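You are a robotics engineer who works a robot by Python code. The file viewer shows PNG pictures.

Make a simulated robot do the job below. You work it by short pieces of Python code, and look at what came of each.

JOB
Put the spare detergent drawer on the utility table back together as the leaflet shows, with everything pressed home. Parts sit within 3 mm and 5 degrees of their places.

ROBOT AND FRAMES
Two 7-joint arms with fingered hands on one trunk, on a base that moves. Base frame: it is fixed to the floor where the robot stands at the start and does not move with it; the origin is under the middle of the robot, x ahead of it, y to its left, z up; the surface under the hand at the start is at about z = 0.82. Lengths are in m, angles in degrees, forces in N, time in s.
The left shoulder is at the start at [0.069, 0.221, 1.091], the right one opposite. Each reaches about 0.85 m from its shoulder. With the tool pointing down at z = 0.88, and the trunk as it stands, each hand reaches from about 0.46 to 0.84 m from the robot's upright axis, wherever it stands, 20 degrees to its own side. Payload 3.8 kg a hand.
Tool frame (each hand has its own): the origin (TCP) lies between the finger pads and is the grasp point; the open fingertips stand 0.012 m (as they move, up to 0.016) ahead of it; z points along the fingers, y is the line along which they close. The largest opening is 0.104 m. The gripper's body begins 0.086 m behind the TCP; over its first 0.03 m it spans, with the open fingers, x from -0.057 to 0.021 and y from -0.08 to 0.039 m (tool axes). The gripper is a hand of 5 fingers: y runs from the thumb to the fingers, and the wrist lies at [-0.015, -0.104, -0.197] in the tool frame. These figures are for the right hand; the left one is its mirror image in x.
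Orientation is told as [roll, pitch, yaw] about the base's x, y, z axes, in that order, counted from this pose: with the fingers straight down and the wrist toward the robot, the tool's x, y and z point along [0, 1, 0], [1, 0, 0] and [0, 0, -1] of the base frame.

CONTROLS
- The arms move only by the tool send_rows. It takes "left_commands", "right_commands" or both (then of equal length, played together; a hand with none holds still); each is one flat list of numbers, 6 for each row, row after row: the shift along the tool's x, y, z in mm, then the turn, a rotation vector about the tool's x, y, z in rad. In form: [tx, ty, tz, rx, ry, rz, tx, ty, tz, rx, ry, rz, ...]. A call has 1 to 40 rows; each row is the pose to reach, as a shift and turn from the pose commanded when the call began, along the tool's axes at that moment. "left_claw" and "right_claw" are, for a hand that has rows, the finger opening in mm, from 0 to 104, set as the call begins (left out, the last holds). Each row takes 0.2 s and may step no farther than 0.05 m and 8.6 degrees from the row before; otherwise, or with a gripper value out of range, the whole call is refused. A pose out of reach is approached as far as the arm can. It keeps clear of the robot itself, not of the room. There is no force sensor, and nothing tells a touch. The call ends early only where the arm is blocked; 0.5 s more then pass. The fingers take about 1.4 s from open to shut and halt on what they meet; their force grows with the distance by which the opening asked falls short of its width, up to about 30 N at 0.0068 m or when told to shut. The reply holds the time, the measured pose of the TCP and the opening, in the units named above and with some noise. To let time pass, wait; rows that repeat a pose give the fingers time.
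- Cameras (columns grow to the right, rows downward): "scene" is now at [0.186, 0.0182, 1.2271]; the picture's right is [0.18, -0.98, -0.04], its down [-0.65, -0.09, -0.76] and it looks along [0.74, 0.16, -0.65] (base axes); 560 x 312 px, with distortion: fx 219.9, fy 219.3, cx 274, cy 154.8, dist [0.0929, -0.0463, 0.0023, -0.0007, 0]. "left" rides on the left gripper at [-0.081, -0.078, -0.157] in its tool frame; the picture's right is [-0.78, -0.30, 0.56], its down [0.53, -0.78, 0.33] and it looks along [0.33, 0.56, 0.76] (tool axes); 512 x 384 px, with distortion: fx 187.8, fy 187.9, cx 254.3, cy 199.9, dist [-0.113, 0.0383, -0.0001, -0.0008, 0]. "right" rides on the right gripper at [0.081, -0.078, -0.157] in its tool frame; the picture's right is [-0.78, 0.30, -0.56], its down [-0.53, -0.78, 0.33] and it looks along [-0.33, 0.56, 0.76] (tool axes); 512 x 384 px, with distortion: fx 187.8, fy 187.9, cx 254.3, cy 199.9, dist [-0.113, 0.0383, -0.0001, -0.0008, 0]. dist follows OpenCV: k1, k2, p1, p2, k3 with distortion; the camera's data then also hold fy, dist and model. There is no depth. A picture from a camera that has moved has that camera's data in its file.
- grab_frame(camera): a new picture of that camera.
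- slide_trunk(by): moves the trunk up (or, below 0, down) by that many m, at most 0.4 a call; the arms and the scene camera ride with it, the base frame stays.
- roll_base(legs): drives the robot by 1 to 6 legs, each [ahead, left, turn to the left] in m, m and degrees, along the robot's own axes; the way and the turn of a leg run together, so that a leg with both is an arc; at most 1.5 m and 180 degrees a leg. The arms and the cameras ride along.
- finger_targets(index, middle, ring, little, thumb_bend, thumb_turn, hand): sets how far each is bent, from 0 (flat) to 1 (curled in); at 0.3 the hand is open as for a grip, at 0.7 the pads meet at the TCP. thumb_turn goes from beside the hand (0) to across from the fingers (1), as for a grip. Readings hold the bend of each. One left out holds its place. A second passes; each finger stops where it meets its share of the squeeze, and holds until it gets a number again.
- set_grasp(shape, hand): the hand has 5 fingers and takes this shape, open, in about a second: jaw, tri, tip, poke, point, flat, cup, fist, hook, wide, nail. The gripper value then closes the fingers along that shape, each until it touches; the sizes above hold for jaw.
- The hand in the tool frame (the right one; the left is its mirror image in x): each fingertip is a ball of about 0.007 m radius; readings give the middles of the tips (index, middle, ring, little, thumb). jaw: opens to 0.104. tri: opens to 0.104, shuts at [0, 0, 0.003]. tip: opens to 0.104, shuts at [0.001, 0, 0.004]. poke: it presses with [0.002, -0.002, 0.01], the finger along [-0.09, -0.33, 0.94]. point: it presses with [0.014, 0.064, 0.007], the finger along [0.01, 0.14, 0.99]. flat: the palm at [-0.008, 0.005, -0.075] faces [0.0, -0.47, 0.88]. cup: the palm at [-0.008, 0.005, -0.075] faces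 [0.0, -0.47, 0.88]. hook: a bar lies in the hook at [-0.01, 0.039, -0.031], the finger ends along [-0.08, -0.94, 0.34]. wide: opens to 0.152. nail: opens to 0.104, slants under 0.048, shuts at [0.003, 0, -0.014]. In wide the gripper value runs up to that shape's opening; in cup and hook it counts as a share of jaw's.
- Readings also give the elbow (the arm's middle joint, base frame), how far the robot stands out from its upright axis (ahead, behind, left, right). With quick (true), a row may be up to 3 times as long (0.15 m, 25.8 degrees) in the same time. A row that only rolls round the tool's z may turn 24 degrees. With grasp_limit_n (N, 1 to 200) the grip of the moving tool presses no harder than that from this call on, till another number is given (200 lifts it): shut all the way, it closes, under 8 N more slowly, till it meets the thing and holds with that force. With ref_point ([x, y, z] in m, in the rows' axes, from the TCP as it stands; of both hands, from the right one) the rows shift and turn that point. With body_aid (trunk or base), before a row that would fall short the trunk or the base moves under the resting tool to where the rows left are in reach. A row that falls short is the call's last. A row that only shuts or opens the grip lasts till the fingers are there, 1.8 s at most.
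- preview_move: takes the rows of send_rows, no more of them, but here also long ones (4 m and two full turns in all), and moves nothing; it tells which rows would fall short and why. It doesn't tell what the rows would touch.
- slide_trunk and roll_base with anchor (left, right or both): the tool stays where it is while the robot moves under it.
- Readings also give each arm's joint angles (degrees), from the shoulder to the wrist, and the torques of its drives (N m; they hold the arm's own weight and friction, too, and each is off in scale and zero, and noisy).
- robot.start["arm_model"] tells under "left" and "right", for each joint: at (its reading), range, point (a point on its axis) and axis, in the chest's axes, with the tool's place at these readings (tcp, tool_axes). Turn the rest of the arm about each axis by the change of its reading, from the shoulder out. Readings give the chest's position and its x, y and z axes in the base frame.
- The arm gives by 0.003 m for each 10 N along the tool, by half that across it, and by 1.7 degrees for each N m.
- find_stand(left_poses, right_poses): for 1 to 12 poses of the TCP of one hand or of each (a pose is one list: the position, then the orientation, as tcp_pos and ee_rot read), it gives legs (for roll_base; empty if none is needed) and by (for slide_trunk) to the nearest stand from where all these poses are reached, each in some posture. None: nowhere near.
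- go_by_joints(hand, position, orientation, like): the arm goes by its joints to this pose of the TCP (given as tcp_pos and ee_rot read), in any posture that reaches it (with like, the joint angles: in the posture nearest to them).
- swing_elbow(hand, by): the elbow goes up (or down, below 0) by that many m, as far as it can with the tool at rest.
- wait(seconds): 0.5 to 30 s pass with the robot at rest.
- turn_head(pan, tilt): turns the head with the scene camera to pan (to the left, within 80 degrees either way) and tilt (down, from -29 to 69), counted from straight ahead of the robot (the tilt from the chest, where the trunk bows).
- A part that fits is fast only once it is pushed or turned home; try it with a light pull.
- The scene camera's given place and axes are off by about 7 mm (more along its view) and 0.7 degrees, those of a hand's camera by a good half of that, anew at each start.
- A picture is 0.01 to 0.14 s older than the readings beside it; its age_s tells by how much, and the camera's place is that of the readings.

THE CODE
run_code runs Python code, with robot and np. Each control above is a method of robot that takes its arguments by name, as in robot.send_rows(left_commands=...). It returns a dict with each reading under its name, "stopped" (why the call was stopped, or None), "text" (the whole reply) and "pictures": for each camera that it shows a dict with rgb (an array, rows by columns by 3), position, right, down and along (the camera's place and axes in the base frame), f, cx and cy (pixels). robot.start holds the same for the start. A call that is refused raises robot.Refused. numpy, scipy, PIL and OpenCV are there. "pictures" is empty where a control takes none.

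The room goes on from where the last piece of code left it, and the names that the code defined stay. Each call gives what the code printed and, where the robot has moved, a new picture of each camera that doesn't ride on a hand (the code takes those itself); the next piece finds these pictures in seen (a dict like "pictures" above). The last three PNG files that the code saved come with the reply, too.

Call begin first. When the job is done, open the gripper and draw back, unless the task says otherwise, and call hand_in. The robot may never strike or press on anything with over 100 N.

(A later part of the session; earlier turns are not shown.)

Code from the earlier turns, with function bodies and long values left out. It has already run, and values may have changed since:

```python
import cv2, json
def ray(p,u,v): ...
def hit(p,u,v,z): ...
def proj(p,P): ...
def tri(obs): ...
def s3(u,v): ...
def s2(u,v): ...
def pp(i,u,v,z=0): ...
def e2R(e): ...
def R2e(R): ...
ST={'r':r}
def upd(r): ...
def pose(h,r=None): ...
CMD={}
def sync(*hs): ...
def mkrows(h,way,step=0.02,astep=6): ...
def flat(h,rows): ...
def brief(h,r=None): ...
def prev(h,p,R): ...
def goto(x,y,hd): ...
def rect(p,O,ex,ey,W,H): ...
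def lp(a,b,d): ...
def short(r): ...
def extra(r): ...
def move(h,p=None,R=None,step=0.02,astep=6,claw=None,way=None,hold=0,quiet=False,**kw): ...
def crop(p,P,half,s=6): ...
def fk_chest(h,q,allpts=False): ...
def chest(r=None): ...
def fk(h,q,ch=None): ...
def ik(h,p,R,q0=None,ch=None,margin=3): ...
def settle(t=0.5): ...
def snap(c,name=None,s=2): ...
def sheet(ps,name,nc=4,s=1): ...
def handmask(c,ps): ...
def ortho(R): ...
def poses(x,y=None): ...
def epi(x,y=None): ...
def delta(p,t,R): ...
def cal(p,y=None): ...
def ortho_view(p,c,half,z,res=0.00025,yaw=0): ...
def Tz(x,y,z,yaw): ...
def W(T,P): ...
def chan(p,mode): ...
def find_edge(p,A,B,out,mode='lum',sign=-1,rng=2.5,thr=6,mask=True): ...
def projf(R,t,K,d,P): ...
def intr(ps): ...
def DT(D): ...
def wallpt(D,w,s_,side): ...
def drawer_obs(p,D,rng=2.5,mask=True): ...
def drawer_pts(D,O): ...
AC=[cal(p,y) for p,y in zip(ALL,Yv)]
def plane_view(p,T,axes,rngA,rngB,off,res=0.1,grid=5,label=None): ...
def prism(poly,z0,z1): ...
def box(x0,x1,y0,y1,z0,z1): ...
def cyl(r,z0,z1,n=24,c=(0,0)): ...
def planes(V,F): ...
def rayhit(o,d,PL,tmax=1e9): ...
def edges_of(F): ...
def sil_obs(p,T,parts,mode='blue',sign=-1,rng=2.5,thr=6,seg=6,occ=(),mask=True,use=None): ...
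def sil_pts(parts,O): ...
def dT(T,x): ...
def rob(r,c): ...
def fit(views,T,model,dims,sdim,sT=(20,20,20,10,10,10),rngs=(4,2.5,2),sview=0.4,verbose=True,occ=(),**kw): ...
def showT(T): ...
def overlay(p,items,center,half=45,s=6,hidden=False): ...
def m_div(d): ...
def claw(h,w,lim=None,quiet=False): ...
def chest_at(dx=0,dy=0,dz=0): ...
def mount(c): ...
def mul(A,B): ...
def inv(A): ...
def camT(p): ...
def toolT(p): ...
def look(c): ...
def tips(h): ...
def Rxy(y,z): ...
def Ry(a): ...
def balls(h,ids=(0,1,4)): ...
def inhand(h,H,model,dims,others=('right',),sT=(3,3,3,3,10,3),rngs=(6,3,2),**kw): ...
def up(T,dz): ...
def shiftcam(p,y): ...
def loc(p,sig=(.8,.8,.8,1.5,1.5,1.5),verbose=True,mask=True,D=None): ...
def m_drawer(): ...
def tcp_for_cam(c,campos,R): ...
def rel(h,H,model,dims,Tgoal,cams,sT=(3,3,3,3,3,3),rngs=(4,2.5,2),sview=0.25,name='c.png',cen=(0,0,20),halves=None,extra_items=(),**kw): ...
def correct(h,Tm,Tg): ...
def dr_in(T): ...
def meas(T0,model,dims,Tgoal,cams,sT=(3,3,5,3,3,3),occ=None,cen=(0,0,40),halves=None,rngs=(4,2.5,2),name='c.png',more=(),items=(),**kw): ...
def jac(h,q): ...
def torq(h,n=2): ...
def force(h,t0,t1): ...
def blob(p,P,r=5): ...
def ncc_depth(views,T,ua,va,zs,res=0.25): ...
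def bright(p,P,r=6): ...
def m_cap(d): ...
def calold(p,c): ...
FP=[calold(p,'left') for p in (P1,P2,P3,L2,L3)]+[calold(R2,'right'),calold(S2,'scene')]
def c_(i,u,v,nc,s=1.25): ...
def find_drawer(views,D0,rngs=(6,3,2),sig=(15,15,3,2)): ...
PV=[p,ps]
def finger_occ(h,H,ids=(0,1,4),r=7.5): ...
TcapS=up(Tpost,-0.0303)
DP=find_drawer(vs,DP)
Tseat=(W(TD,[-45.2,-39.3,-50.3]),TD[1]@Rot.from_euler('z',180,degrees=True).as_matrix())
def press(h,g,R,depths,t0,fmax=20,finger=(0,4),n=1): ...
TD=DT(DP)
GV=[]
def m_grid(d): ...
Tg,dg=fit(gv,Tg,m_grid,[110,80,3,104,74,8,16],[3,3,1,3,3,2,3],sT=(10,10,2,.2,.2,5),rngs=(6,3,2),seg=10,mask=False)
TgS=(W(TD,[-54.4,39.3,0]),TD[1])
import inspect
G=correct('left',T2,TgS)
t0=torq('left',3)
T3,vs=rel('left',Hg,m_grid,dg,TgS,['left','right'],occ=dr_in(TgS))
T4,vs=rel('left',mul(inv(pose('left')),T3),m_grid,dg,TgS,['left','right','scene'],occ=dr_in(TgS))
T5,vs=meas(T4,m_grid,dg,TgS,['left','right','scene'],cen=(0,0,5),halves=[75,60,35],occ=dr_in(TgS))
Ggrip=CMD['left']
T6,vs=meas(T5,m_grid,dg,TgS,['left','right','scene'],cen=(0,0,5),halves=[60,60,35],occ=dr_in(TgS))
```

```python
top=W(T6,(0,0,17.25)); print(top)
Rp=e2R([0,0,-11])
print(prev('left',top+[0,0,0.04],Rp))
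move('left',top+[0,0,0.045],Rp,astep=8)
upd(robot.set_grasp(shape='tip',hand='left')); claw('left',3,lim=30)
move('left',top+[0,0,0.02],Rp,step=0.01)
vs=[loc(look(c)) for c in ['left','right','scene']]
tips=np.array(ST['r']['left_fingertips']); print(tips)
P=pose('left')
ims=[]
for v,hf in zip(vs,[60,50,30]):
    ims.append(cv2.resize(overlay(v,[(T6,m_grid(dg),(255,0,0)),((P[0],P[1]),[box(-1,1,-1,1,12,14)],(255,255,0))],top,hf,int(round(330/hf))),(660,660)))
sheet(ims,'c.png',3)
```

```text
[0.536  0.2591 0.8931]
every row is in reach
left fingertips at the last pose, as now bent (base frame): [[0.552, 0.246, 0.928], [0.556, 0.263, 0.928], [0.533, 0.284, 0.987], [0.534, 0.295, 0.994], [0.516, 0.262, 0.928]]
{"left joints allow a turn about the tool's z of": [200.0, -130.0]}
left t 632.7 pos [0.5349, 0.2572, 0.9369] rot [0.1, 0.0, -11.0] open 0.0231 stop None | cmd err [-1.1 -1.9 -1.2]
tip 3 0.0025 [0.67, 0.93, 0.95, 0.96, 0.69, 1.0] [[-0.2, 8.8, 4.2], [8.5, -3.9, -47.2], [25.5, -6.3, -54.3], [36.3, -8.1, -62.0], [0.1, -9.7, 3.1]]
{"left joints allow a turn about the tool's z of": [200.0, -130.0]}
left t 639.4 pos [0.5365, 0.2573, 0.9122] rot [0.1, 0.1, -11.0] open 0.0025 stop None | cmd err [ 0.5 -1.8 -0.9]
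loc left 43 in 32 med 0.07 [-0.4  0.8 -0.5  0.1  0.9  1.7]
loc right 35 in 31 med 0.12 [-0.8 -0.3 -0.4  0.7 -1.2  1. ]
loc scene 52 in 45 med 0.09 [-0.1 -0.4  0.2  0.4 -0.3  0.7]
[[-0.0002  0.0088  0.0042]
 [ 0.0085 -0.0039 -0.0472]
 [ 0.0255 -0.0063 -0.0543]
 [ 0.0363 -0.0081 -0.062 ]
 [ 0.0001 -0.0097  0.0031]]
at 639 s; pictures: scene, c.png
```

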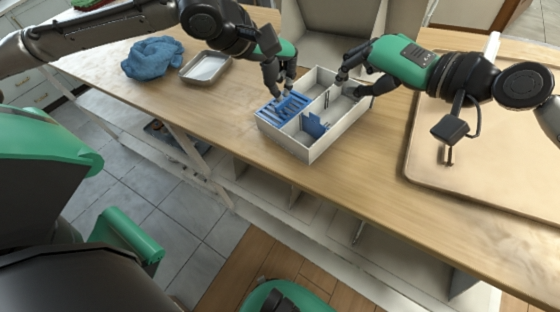

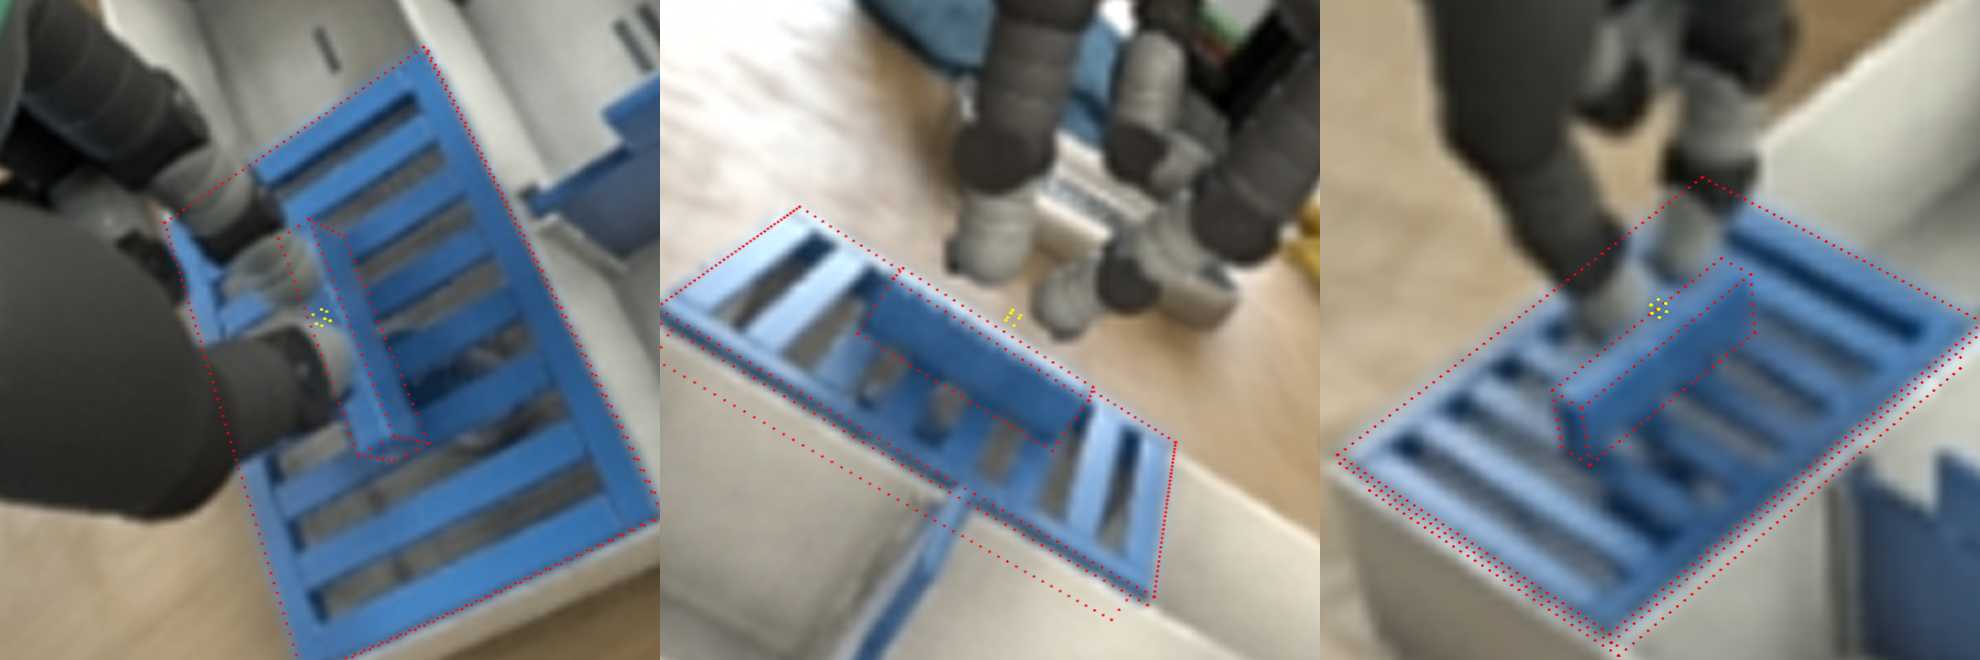

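```python
g=top+[0,0.0015,0.013]
move('left',g+[0,0,0.004],Rp,step=0.002)
t0=torq('left',2)
press('left',g,Rp,[-2,0,1,2,3,4,5,6,8,10,12,14],t0,fmax=24)
T7,vs=meas(T6,m_grid,dg,TgS,['left','right','scene'],cen=(0,0,5),halves=[60,60,35],occ=dr_in(TgS))
```

```text
{"left joints allow a turn about the tool's z of": [200.0, -130.0]}
left t 640.2 pos [0.5352, 0.2606, 0.9081] rot [0.1, 0.1, -11.0] open 0.0025 stop None | cmd err [-0.8 -0.  -2. ]
-2 z 906.0 lag [-1.1 -0.8 -2.1] F [-1.2  0.6  1.5] tips [[-0.2, 8.8, 4.2], [0.1, -9.7, 3.1]]
0 z 905.5 lag [-0.7 -0.1 -0.6] F [-0.3  0.3 -2.4] tips [[-0.2, 8.8, 4.2], [0.3, -8.8, 2.7]]
1 z 905.5 lag [-0.7 -0.1  0.4] F [ 0.7 -0.5 -5.7] tips [[-0.2, 8.8, 4.2], [0.3, -8.8, 2.7]]
2 z 904.7 lag [ 0.5 -1.3  0.6] F [-2.6  0.3 -6. ] tips [[-1.0, 6.1, 3.1], [-0.2, -5.7, 2.1]]
3 z 905.3 lag [-0.5 -1.2  2.2] F [ 0.7 -0.8 -7.4] tips [[-1.8, 8.8, 3.7], [0.3, -8.8, 3.2]]
4 z 905.1 lag [-0.3 -1.3  3. ] F [  0.7  -0.3 -10.8] tips [[-1.8, 8.8, 3.7], [0.4, -10.0, 3.5]]
5 z 905.1 lag [-0.2 -1.3  4. ] F [  0.6  -0.5 -11.2] tips [[-1.8, 8.8, 3.7], [0.4, -10.0, 3.5]]
6 z 905.9 lag [ 0.1 -1.1  5.8] F [  1.2  -0.6 -16.2] tips [[-0.6, 6.8, 5.6], [0.4, -10.0, 3.5]]
8 z 907.7 lag [ 1.8 -1.7  9.6] F [ -3.4   0.9 -18.4] tips [[-0.7, 10.6, 5.1], [0.1, -11.5, 4.2]]
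10 z 905.6 lag [ 1.2 -1.   9.5] F [ -1.4   0.5 -18.8] tips [[-1.6, 5.9, 3.3], [-0.5, -7.0, 1.8]]
12 z 904.4 lag [ 0.9 -2.7 10.3] F [ -0.1   0.4 -24.8] tips [[-1.8, 6.9, 4.0], [-0.5, -7.0, 1.8]]
loc left 43 in 31 med 0.14 [-1.2 -0.2  0.7  2.1  0.1  2.6]
loc right 35 in 30 med 0.17 [ 0.5 -0.5  1.  -0.7 -0.3  1.6]
loc scene 52 in 45 med 0.13 [ 0.2 -1.1  0.7  0.6  0.6  1.6]
n [33, 39, 25] med 0.1 d [-0.47 -0.93  0.36  0.54  0.14  0.08] sd [0.18 0.37 0.26 0.34 0.23 0.15] dims [107.39  77.38   2.39 100.38  71.93   8.62  14.86]
part in goal frame (array([-0.6, -1.1,  1.4]), array([0.93, 0.23, 0.26]))
at 654 s; pictures: scene, c.png
```

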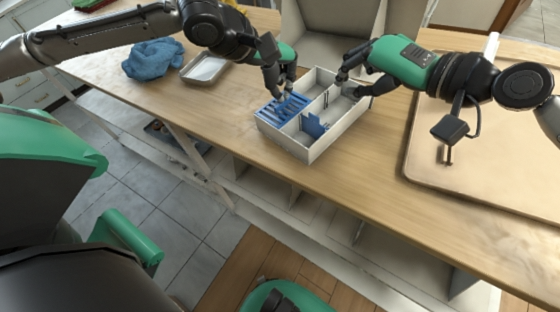

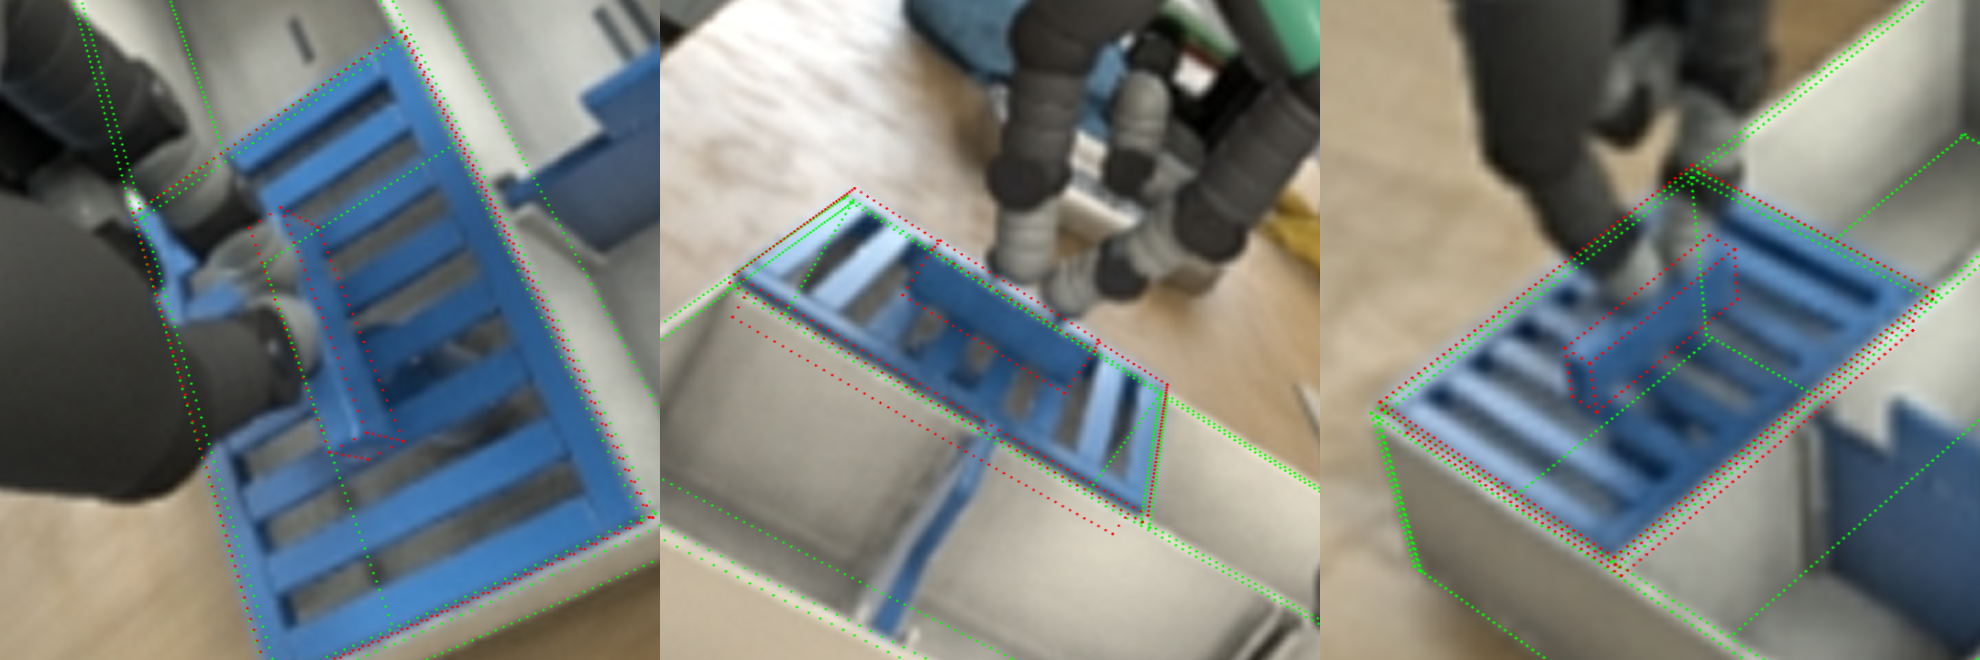

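```python
move('left',g+[0,0,0.03],Rp,step=0.004)
upd(robot.set_grasp(shape='tri',hand='left')); claw('left',24,lim=6)
vs=[look(c) for c in ['left','right','scene']]
DP2=find_drawer(vs,DP)
move('left',Ggrip[0]+[0,0,0.045],Ggrip[1],astep=8)
T8,vs=meas(T6,m_grid,dg,TgS,['left','right','scene'],cen=(0,0,5),halves=[60,60,35],occ=dr_in(TgS))
print(DP[:4],DP2[:4])
```

```text
{"left joints allow a turn about the tool's z of": [200.0, -130.0]}
left t 656.7 pos [0.5348, 0.2602, 0.9349] rot [0.1, 0.0, -11.1] open 0.0028 stop None | cmd err [-1.2 -0.4 -1.2]
tri 24 0.0242 [0.61, 0.61, 0.95, 0.96, 0.6, 1.0] [[-8.6, 19.4, 4.2], [9.4, 18.2, 4.0], [24.6, -6.7, -54.7], [35.6, -7.8, -62.0], [-0.5, -19.4, 2.7]]
drawer [43, 39, 58] med 0.12 shift [-1.4   0.08  0.01  0.33]
{"left joints allow a turn about the tool's z of": [110.0, -240.0]}
left t 663.4 pos [0.5369, 0.2565, 0.9353] rot [0.3, -3.6, -101.7] open 0.0242 stop None | cmd err [-0.1 -1.  -1.4]
loc left 22 in 15 med 0.14 [-0.5  1.1 -0.3 -0.9 -0.2  2. ]
loc right 36 in 29 med 0.16 [ 0.4  0.5  0.3 -1.1 -0.1  1.4]
loc scene 50 in 43 med 0.13 [ 0.4 -1.2  0.7  0.7  0.6  1.9]
n [37, 39, 26] med 0.09 d [-0.66 -0.14  0.05  0.09 -0.01  0.14] sd [0.18 0.27 0.2  0.3  0.18 0.14] dims [107.39  77.38   2.39 100.38  71.93   8.62  14.86]
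part in goal frame (array([-0.8, -0.3,  1.1]), array([0.48, 0.08, 0.32]))
[582.1479 210.5625 874.8    -10.8332] [580.7476 210.6468 874.809  -10.503 ]
at 663 s; pictures: scene, c.png
```

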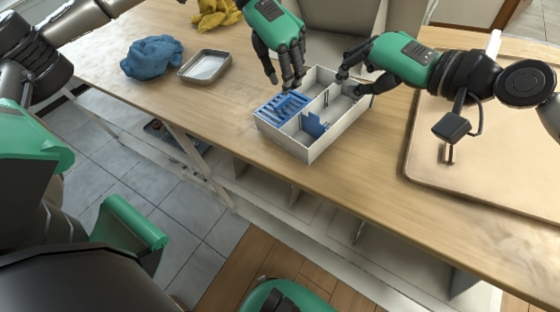

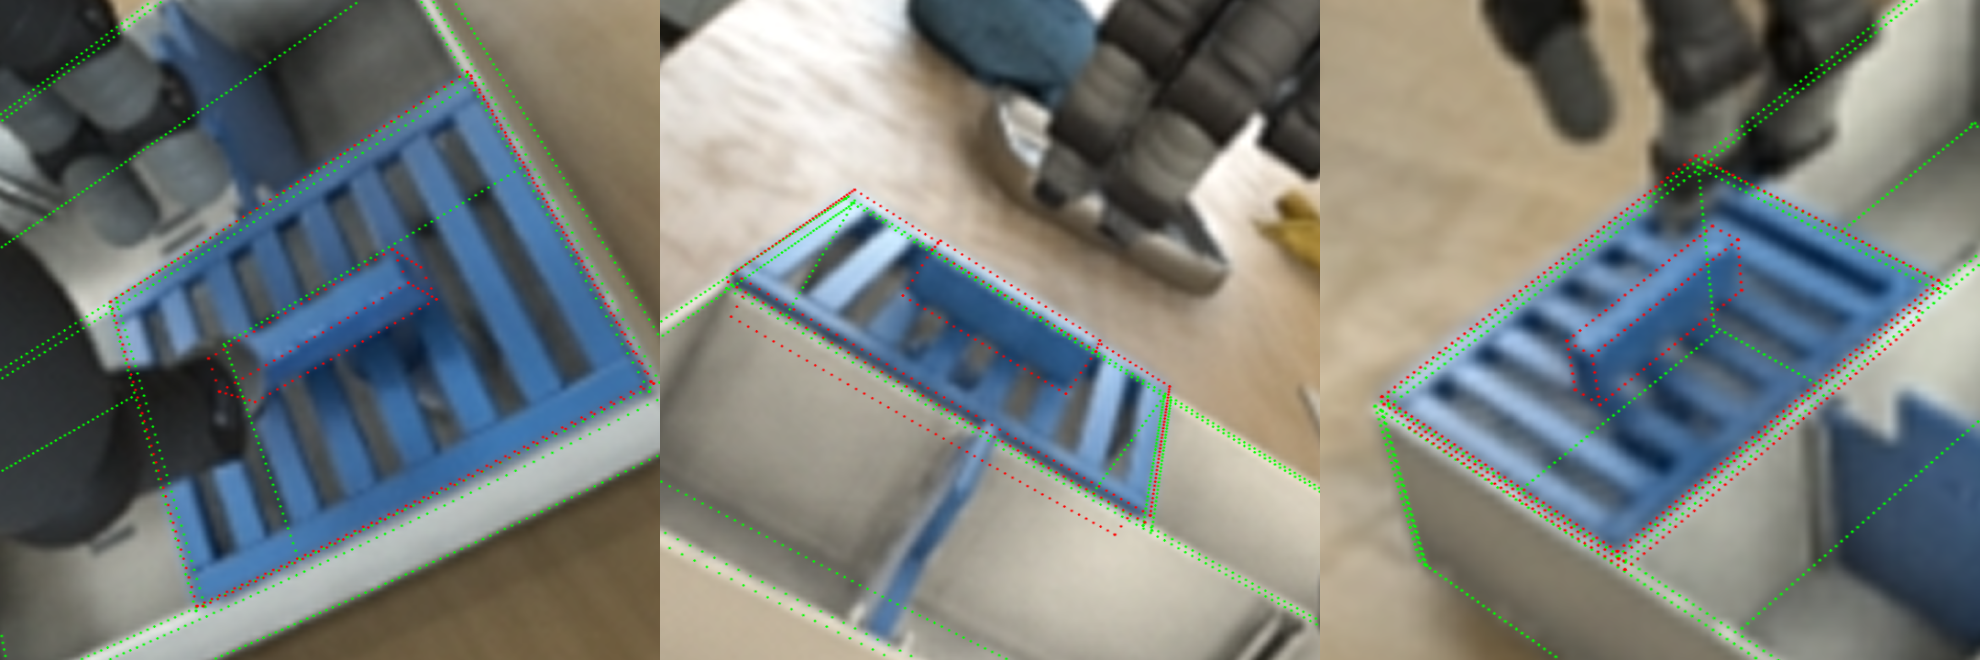

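```python
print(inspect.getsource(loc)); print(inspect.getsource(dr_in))
def set_drawer(D):
    global DP,TD,TgS,Tseat,TcapS
    old=TD; DP=D; TD=DT(DP); X=mul(TD,inv(old))
    TgS=mul(X,TgS); Tseat=mul(X,Tseat); TcapS=mul(X,TcapS)
    return X
X=set_drawer(DP2)
Gg=mul(X,Ggrip)
move('left',Gg[0]+[0,0,0.0015],Gg[1],step=0.006)
claw('left',0,lim=6)
pa=look('right'); sa=look('scene')
t0=torq('left',2)
press('left',Gg[0]+[0,0,0.0015],Gg[1],[-1,-2,-3,-4],t0,fmax=4)
pb=look('right'); sb=look('scene')
c=W(TgS,(0,0,0))
sheet([crop(p,c,80,4)[0] for p in (pa,pb)]+[crop(p,c,40,8)[0] for p in (sa,sb)],'c.png',2)
T9,vs=meas(TgS,m_grid,dg,TgS,['right','scene'],cen=(0,0,5),halves=[60,35],occ=dr_in(TgS),name='d.png')
```

```text
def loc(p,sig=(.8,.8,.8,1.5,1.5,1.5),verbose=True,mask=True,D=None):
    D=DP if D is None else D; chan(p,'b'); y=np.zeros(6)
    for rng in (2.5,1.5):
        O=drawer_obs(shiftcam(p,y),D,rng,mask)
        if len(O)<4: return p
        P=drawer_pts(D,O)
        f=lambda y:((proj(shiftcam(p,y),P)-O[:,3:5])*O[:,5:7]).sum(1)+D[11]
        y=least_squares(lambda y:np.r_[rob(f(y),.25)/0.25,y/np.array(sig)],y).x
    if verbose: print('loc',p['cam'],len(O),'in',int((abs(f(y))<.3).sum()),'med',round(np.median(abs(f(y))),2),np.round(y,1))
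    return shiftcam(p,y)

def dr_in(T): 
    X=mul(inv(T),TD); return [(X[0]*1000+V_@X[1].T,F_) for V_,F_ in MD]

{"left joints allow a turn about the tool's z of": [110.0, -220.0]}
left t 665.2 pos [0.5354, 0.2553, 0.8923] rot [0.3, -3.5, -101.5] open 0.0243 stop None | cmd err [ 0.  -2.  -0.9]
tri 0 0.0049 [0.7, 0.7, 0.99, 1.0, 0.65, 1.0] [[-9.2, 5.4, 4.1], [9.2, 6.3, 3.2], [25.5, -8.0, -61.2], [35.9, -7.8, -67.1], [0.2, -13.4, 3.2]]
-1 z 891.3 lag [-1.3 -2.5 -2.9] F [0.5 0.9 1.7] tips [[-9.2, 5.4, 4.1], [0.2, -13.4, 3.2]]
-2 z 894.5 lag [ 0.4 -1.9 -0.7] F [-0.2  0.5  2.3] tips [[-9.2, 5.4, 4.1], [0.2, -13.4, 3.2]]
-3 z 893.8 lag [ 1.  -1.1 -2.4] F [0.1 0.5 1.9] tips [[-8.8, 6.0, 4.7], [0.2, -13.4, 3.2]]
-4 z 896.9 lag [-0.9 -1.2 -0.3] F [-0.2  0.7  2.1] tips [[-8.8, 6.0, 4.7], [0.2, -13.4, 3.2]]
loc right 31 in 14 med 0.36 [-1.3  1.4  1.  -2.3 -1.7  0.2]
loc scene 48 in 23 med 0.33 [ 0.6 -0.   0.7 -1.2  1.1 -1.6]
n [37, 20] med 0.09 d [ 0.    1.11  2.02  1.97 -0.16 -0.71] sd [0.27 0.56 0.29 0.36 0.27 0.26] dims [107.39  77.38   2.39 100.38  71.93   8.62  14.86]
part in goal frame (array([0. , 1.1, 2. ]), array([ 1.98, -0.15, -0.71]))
at 673 s; pictures: scene, c.png, d.png
```

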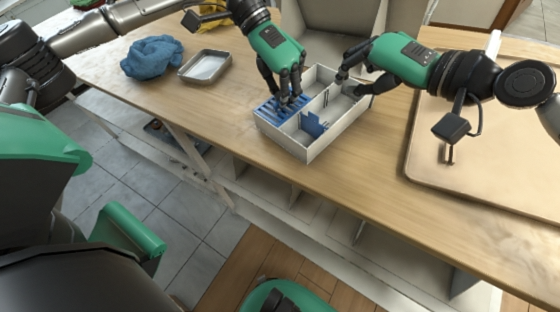

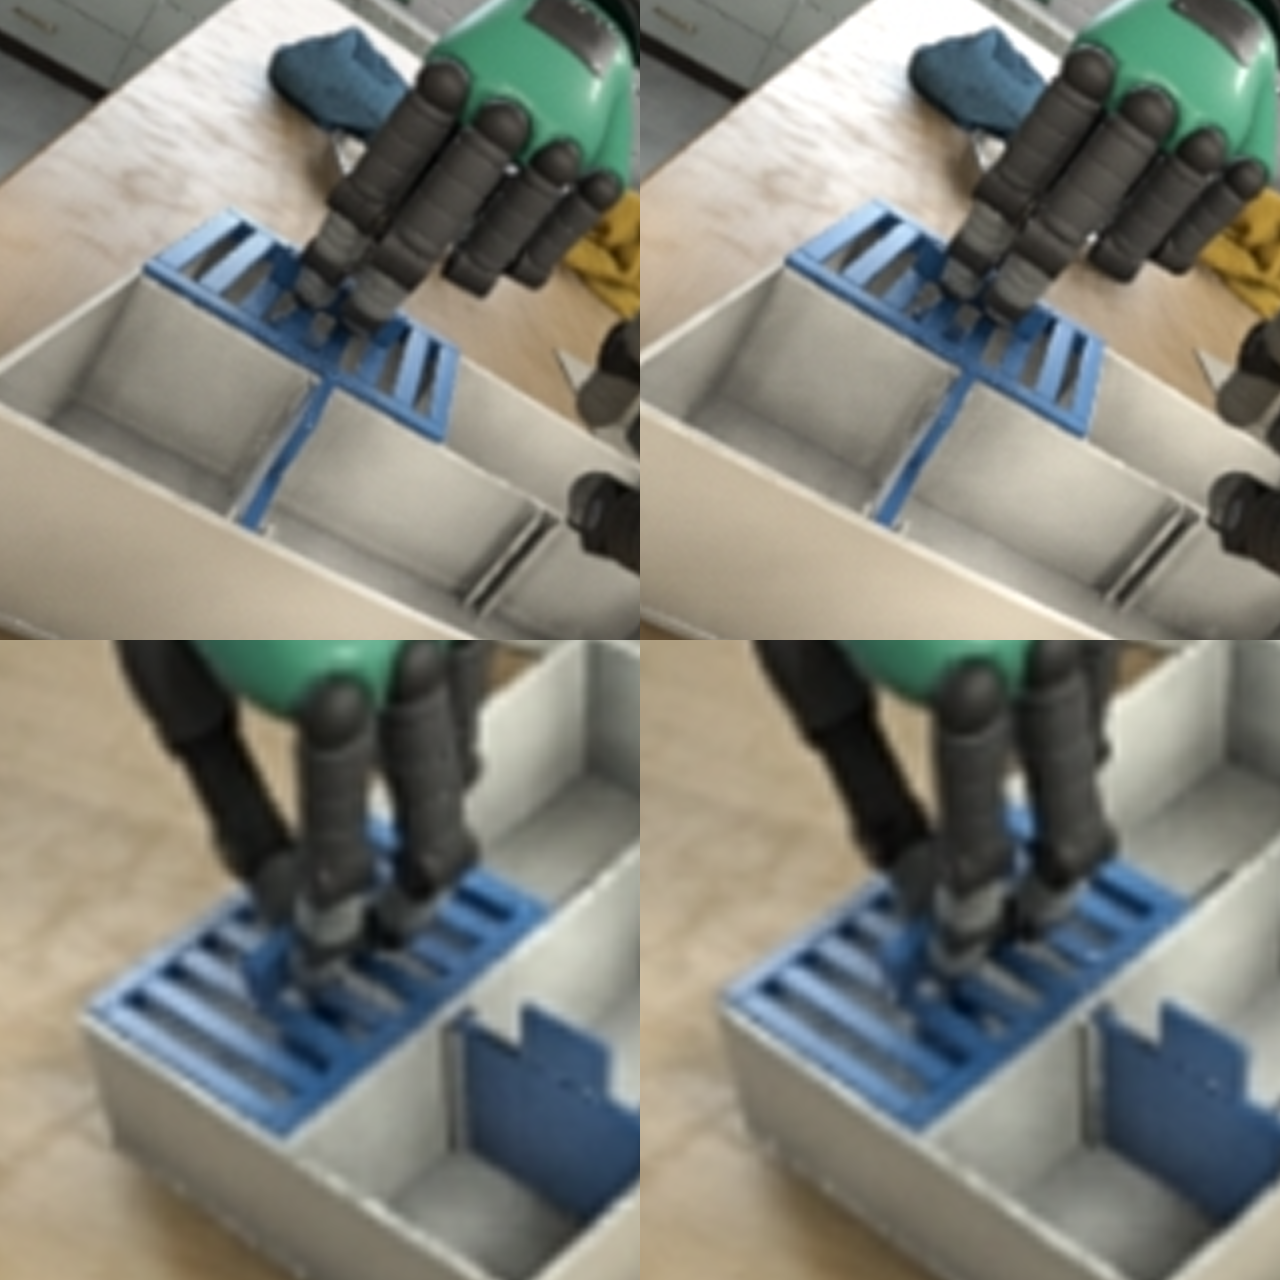

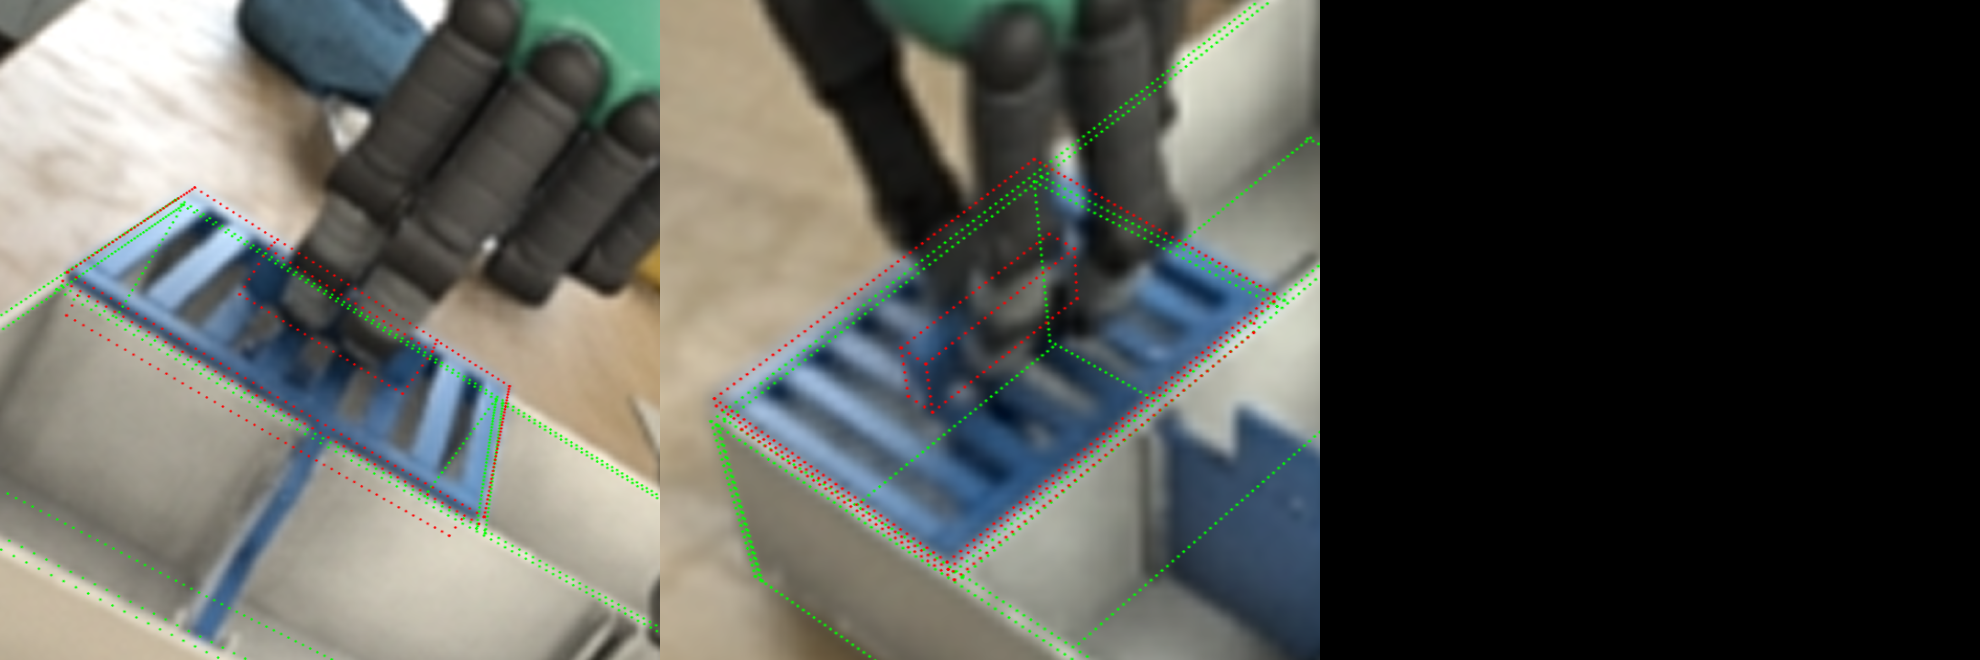

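```python
move('left',Gg[0]+[0,0,0.001],Gg[1],step=0.001)
claw('left',24)
move('left',Gg[0]+[0,0,0.05],Gg[1],step=0.01)
vs=[look(c) for c in ['left','right','scene']]
X=set_drawer(find_drawer(vs,DP))
T8,vs=meas(TgS,m_grid,dg,TgS,['left','right','scene'],cen=(0,0,5),halves=[60,60,35],occ=dr_in(TgS))
print(DP[:4])
for nm in ['PV','GV','AC','FP']:
    v=globals()[nm]
    it=v.items() if isinstance(v,dict) else enumerate(v)
    for k,p in it:
        try: print(nm,k,p['cam'],np.round(p['position'],3),np.round(p['along'],2))
        except Exception as e: print(nm,k,type(p))
```

```text
{"left joints allow a turn about the tool's z of": [110.0, -220.0]}
left t 673.7 pos [0.5345, 0.2554, 0.8925] rot [0.3, -3.6, -101.5] open 0.0038 stop None | cmd err [-0.9 -1.9 -0.2]
tri 24 0.0229 [0.6, 0.61, 0.95, 0.96, 0.61, 1.0] [[-9.1, 19.3, 4.1], [8.6, 19.3, 4.0], [24.7, -6.9, -56.4], [36.1, -8.7, -62.3], [-0.1, -19.9, 3.1]]
{"left joints allow a turn about the tool's z of": [110.0, -240.0]}
left t 677.9 pos [0.5355, 0.256, 0.94] rot [0.3, -3.4, -101.4] open 0.0229 stop None | cmd err [ 0.1 -1.3 -1.7]
drawer [25, 39, 57] med 0.11 shift [-0.12  0.04  0.1  -0.71]
loc left 22 in 17 med 0.08 [-0.   0.1 -0.3  0.   0.2 -0.1]
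loc right 37 in 31 med 0.14 [-0.4  0.1 -0.4  0.  -0.9  0.9]
loc scene 51 in 47 med 0.07 [ 0.3 -0.5  0.3  0.4  0.2  0.3]
n [37, 39, 27] med 0.1 d [-0.1  -0.33  0.99  0.67  0.24  0.26] sd [0.18 0.27 0.21 0.3  0.18 0.14] dims [107.39  77.38   2.39 100.38  71.93   8.62  14.86]
part in goal frame (array([-0.1, -0.3,  1. ]), array([0.67, 0.24, 0.26]))
[580.6267 210.6818 874.9079 -11.217 ]
PV 0 left [ 0.799 -0.1    1.093] [ 0.45  0.47 -0.76]
PV 1 scene [ 0.326 -0.209  1.244] [ 0.75  0.33 -0.58]
PV 2 left [ 0.86  -0.093  1.079] [ 0.45  0.47 -0.76]
PV 3 left [ 0.861 -0.093  1.039] [ 0.45  0.47 -0.76]
GV 0 right [ 0.568 -0.247  1.043] [ 0.75  0.39 -0.53]
GV 1 right [ 0.515 -0.272  0.939] [ 0.96  0.27 -0.08]
GV 2 right [ 0.644 -0.364  0.955] [ 0.56  0.82 -0.13]
GV 3 right [ 0.555 -0.279  1.083] [ 0.65  0.47 -0.6 ]
AC 0 left [0.505 0.231 1.179] [ 0.65  0.28 -0.71]
AC 1 left [0.522 0.282 1.115] [ 0.63  0.13 -0.76]
AC 2 left [0.471 0.337 1.106] [ 0.61 -0.2  -0.76]
AC 3 left [0.457 0.31  1.115] [ 0.43 -0.48 -0.76]
AC 4 left [0.558 0.234 1.146] [ 0.35 -0.35 -0.87]
AC 5 left [0.58  0.256 1.146] [ 0.52  0.09 -0.85]
AC 6 left [0.586 0.233 1.129] [ 0.45  0.61 -0.65]
AC 7 left [0.473 0.103 1.121] [ 0.75 -0.04 -0.66]
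AC 8 left [0.466 0.056 1.108] [ 0.6  -0.36 -0.71]
AC 9 left [0.528 0.014 1.13 ] [ 0.8   0.07 -0.59]
AC 10 right [ 0.544 -0.218  1.142] [ 0.72 -0.21 -0.66]
AC 11 right [ 0.579 -0.217  1.11 ] [ 0.69  0.14 -0.71]
AC 12 right [ 0.58  -0.13   1.103] [ 0.8   0.08 -0.59]
AC 13 right [ 0.491 -0.167  1.119] [ 0.56  0.31 -0.77]
AC 14 right [0.487 0.025 1.122] [ 0.69 -0.1  -0.72]
AC 15 right [0.514 0.091 1.118] [ 0.64 -0.01 -0.77]
AC 16 right [0.472 0.074 1.108] [ 0.57  0.31 -0.76]
AC 17 right [0.47  0.083 1.119] [ 0.33  0.55 -0.77]
AC 18 right [0.577 0.146 1.149] [ 0.35  0.35 -0.87]
AC 19 right [0.541 0.165 1.14 ] [ 0.59 -0.07 -0.8 ]
AC 20 scene [ 0.273 -0.02   1.219] [ 0.69  0.09 -0.72]
AC 21 scene [0.258 0.019 1.214] [ 0.52  0.4  -0.76]
AC 22 scene [ 0.265 -0.06   1.221] [ 0.65 -0.27 -0.72]
AC 23 scene [ 0.254 -0.007  1.2  ] [ 0.46  0.18 -0.87]
AC 24 scene [ 0.285 -0.028  1.244] [ 0.85  0.02 -0.52]
FP 0 left [ 1.038 -0.207  1.141] [-0.63  0.41 -0.66]
FP 1 left [ 0.99  -0.217  1.036] [-0.79  0.53 -0.31]
FP 2 left [ 0.969 -0.225  0.99 ] [-0.83  0.52 -0.19]
FP 3 left [1.129 0.028 1.276] [-0.55 -0.34 -0.76]
FP 4 left [ 1.113 -0.002  1.258] [-0.73 -0.28 -0.63]
FP 5 right [1.132 0.298 1.243] [-0.67  0.33 -0.66]
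FP 6 scene [1.331 0.185 1.233] [-0.77  0.22 -0.59]
at 678 s; pictures: scene, c.png
```

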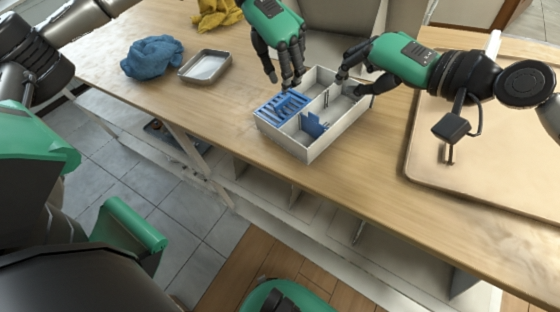

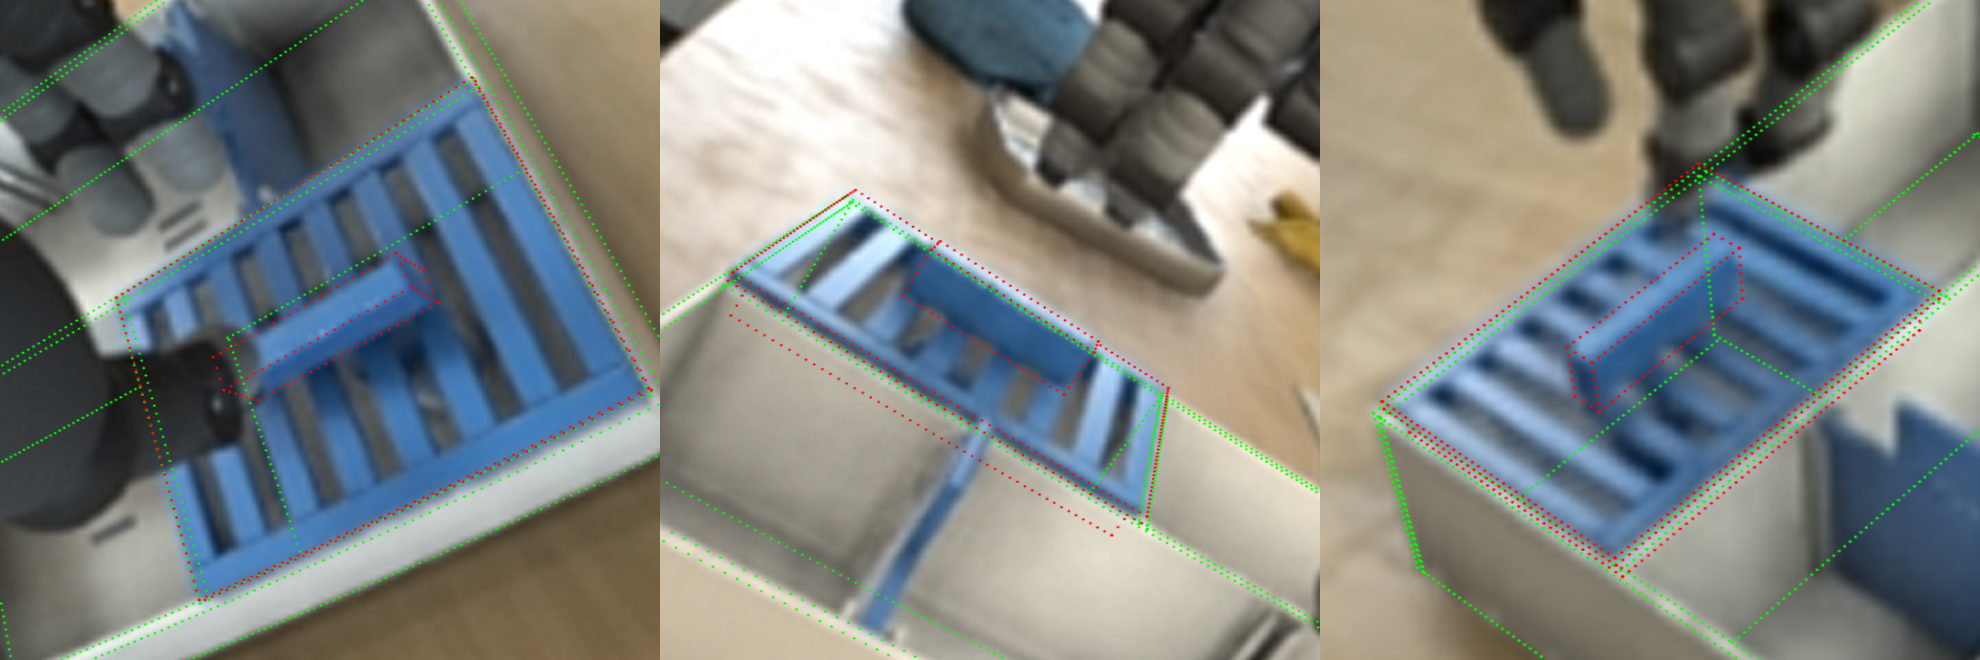

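```python
c=np.array([0.843,-0.05,0.86])
ims=[crop(p,c,hf,s)[0] for p,hf,s in [(PV[0],110,3),(PV[2],110,3),(PV[3],110,3),(GV[0],55,6),(GV[2],66,5),(AC[12],55,6)]]
sheet([cv2.resize(i,(660,660)) for i in ims],'c.png',3)
ims=[crop(p,c,hf,s)[0] for p,hf,s in [(FP[0],55,6),(FP[1],66,5),(FP[2],66,5),(GV[1],33,10),(AC[15],55,6),(AC[9],55,6)]]
sheet([cv2.resize(i,(660,660)) for i in ims],'d.png',3)
```

```text
at 678 s; pictures: c.png, d.png
```

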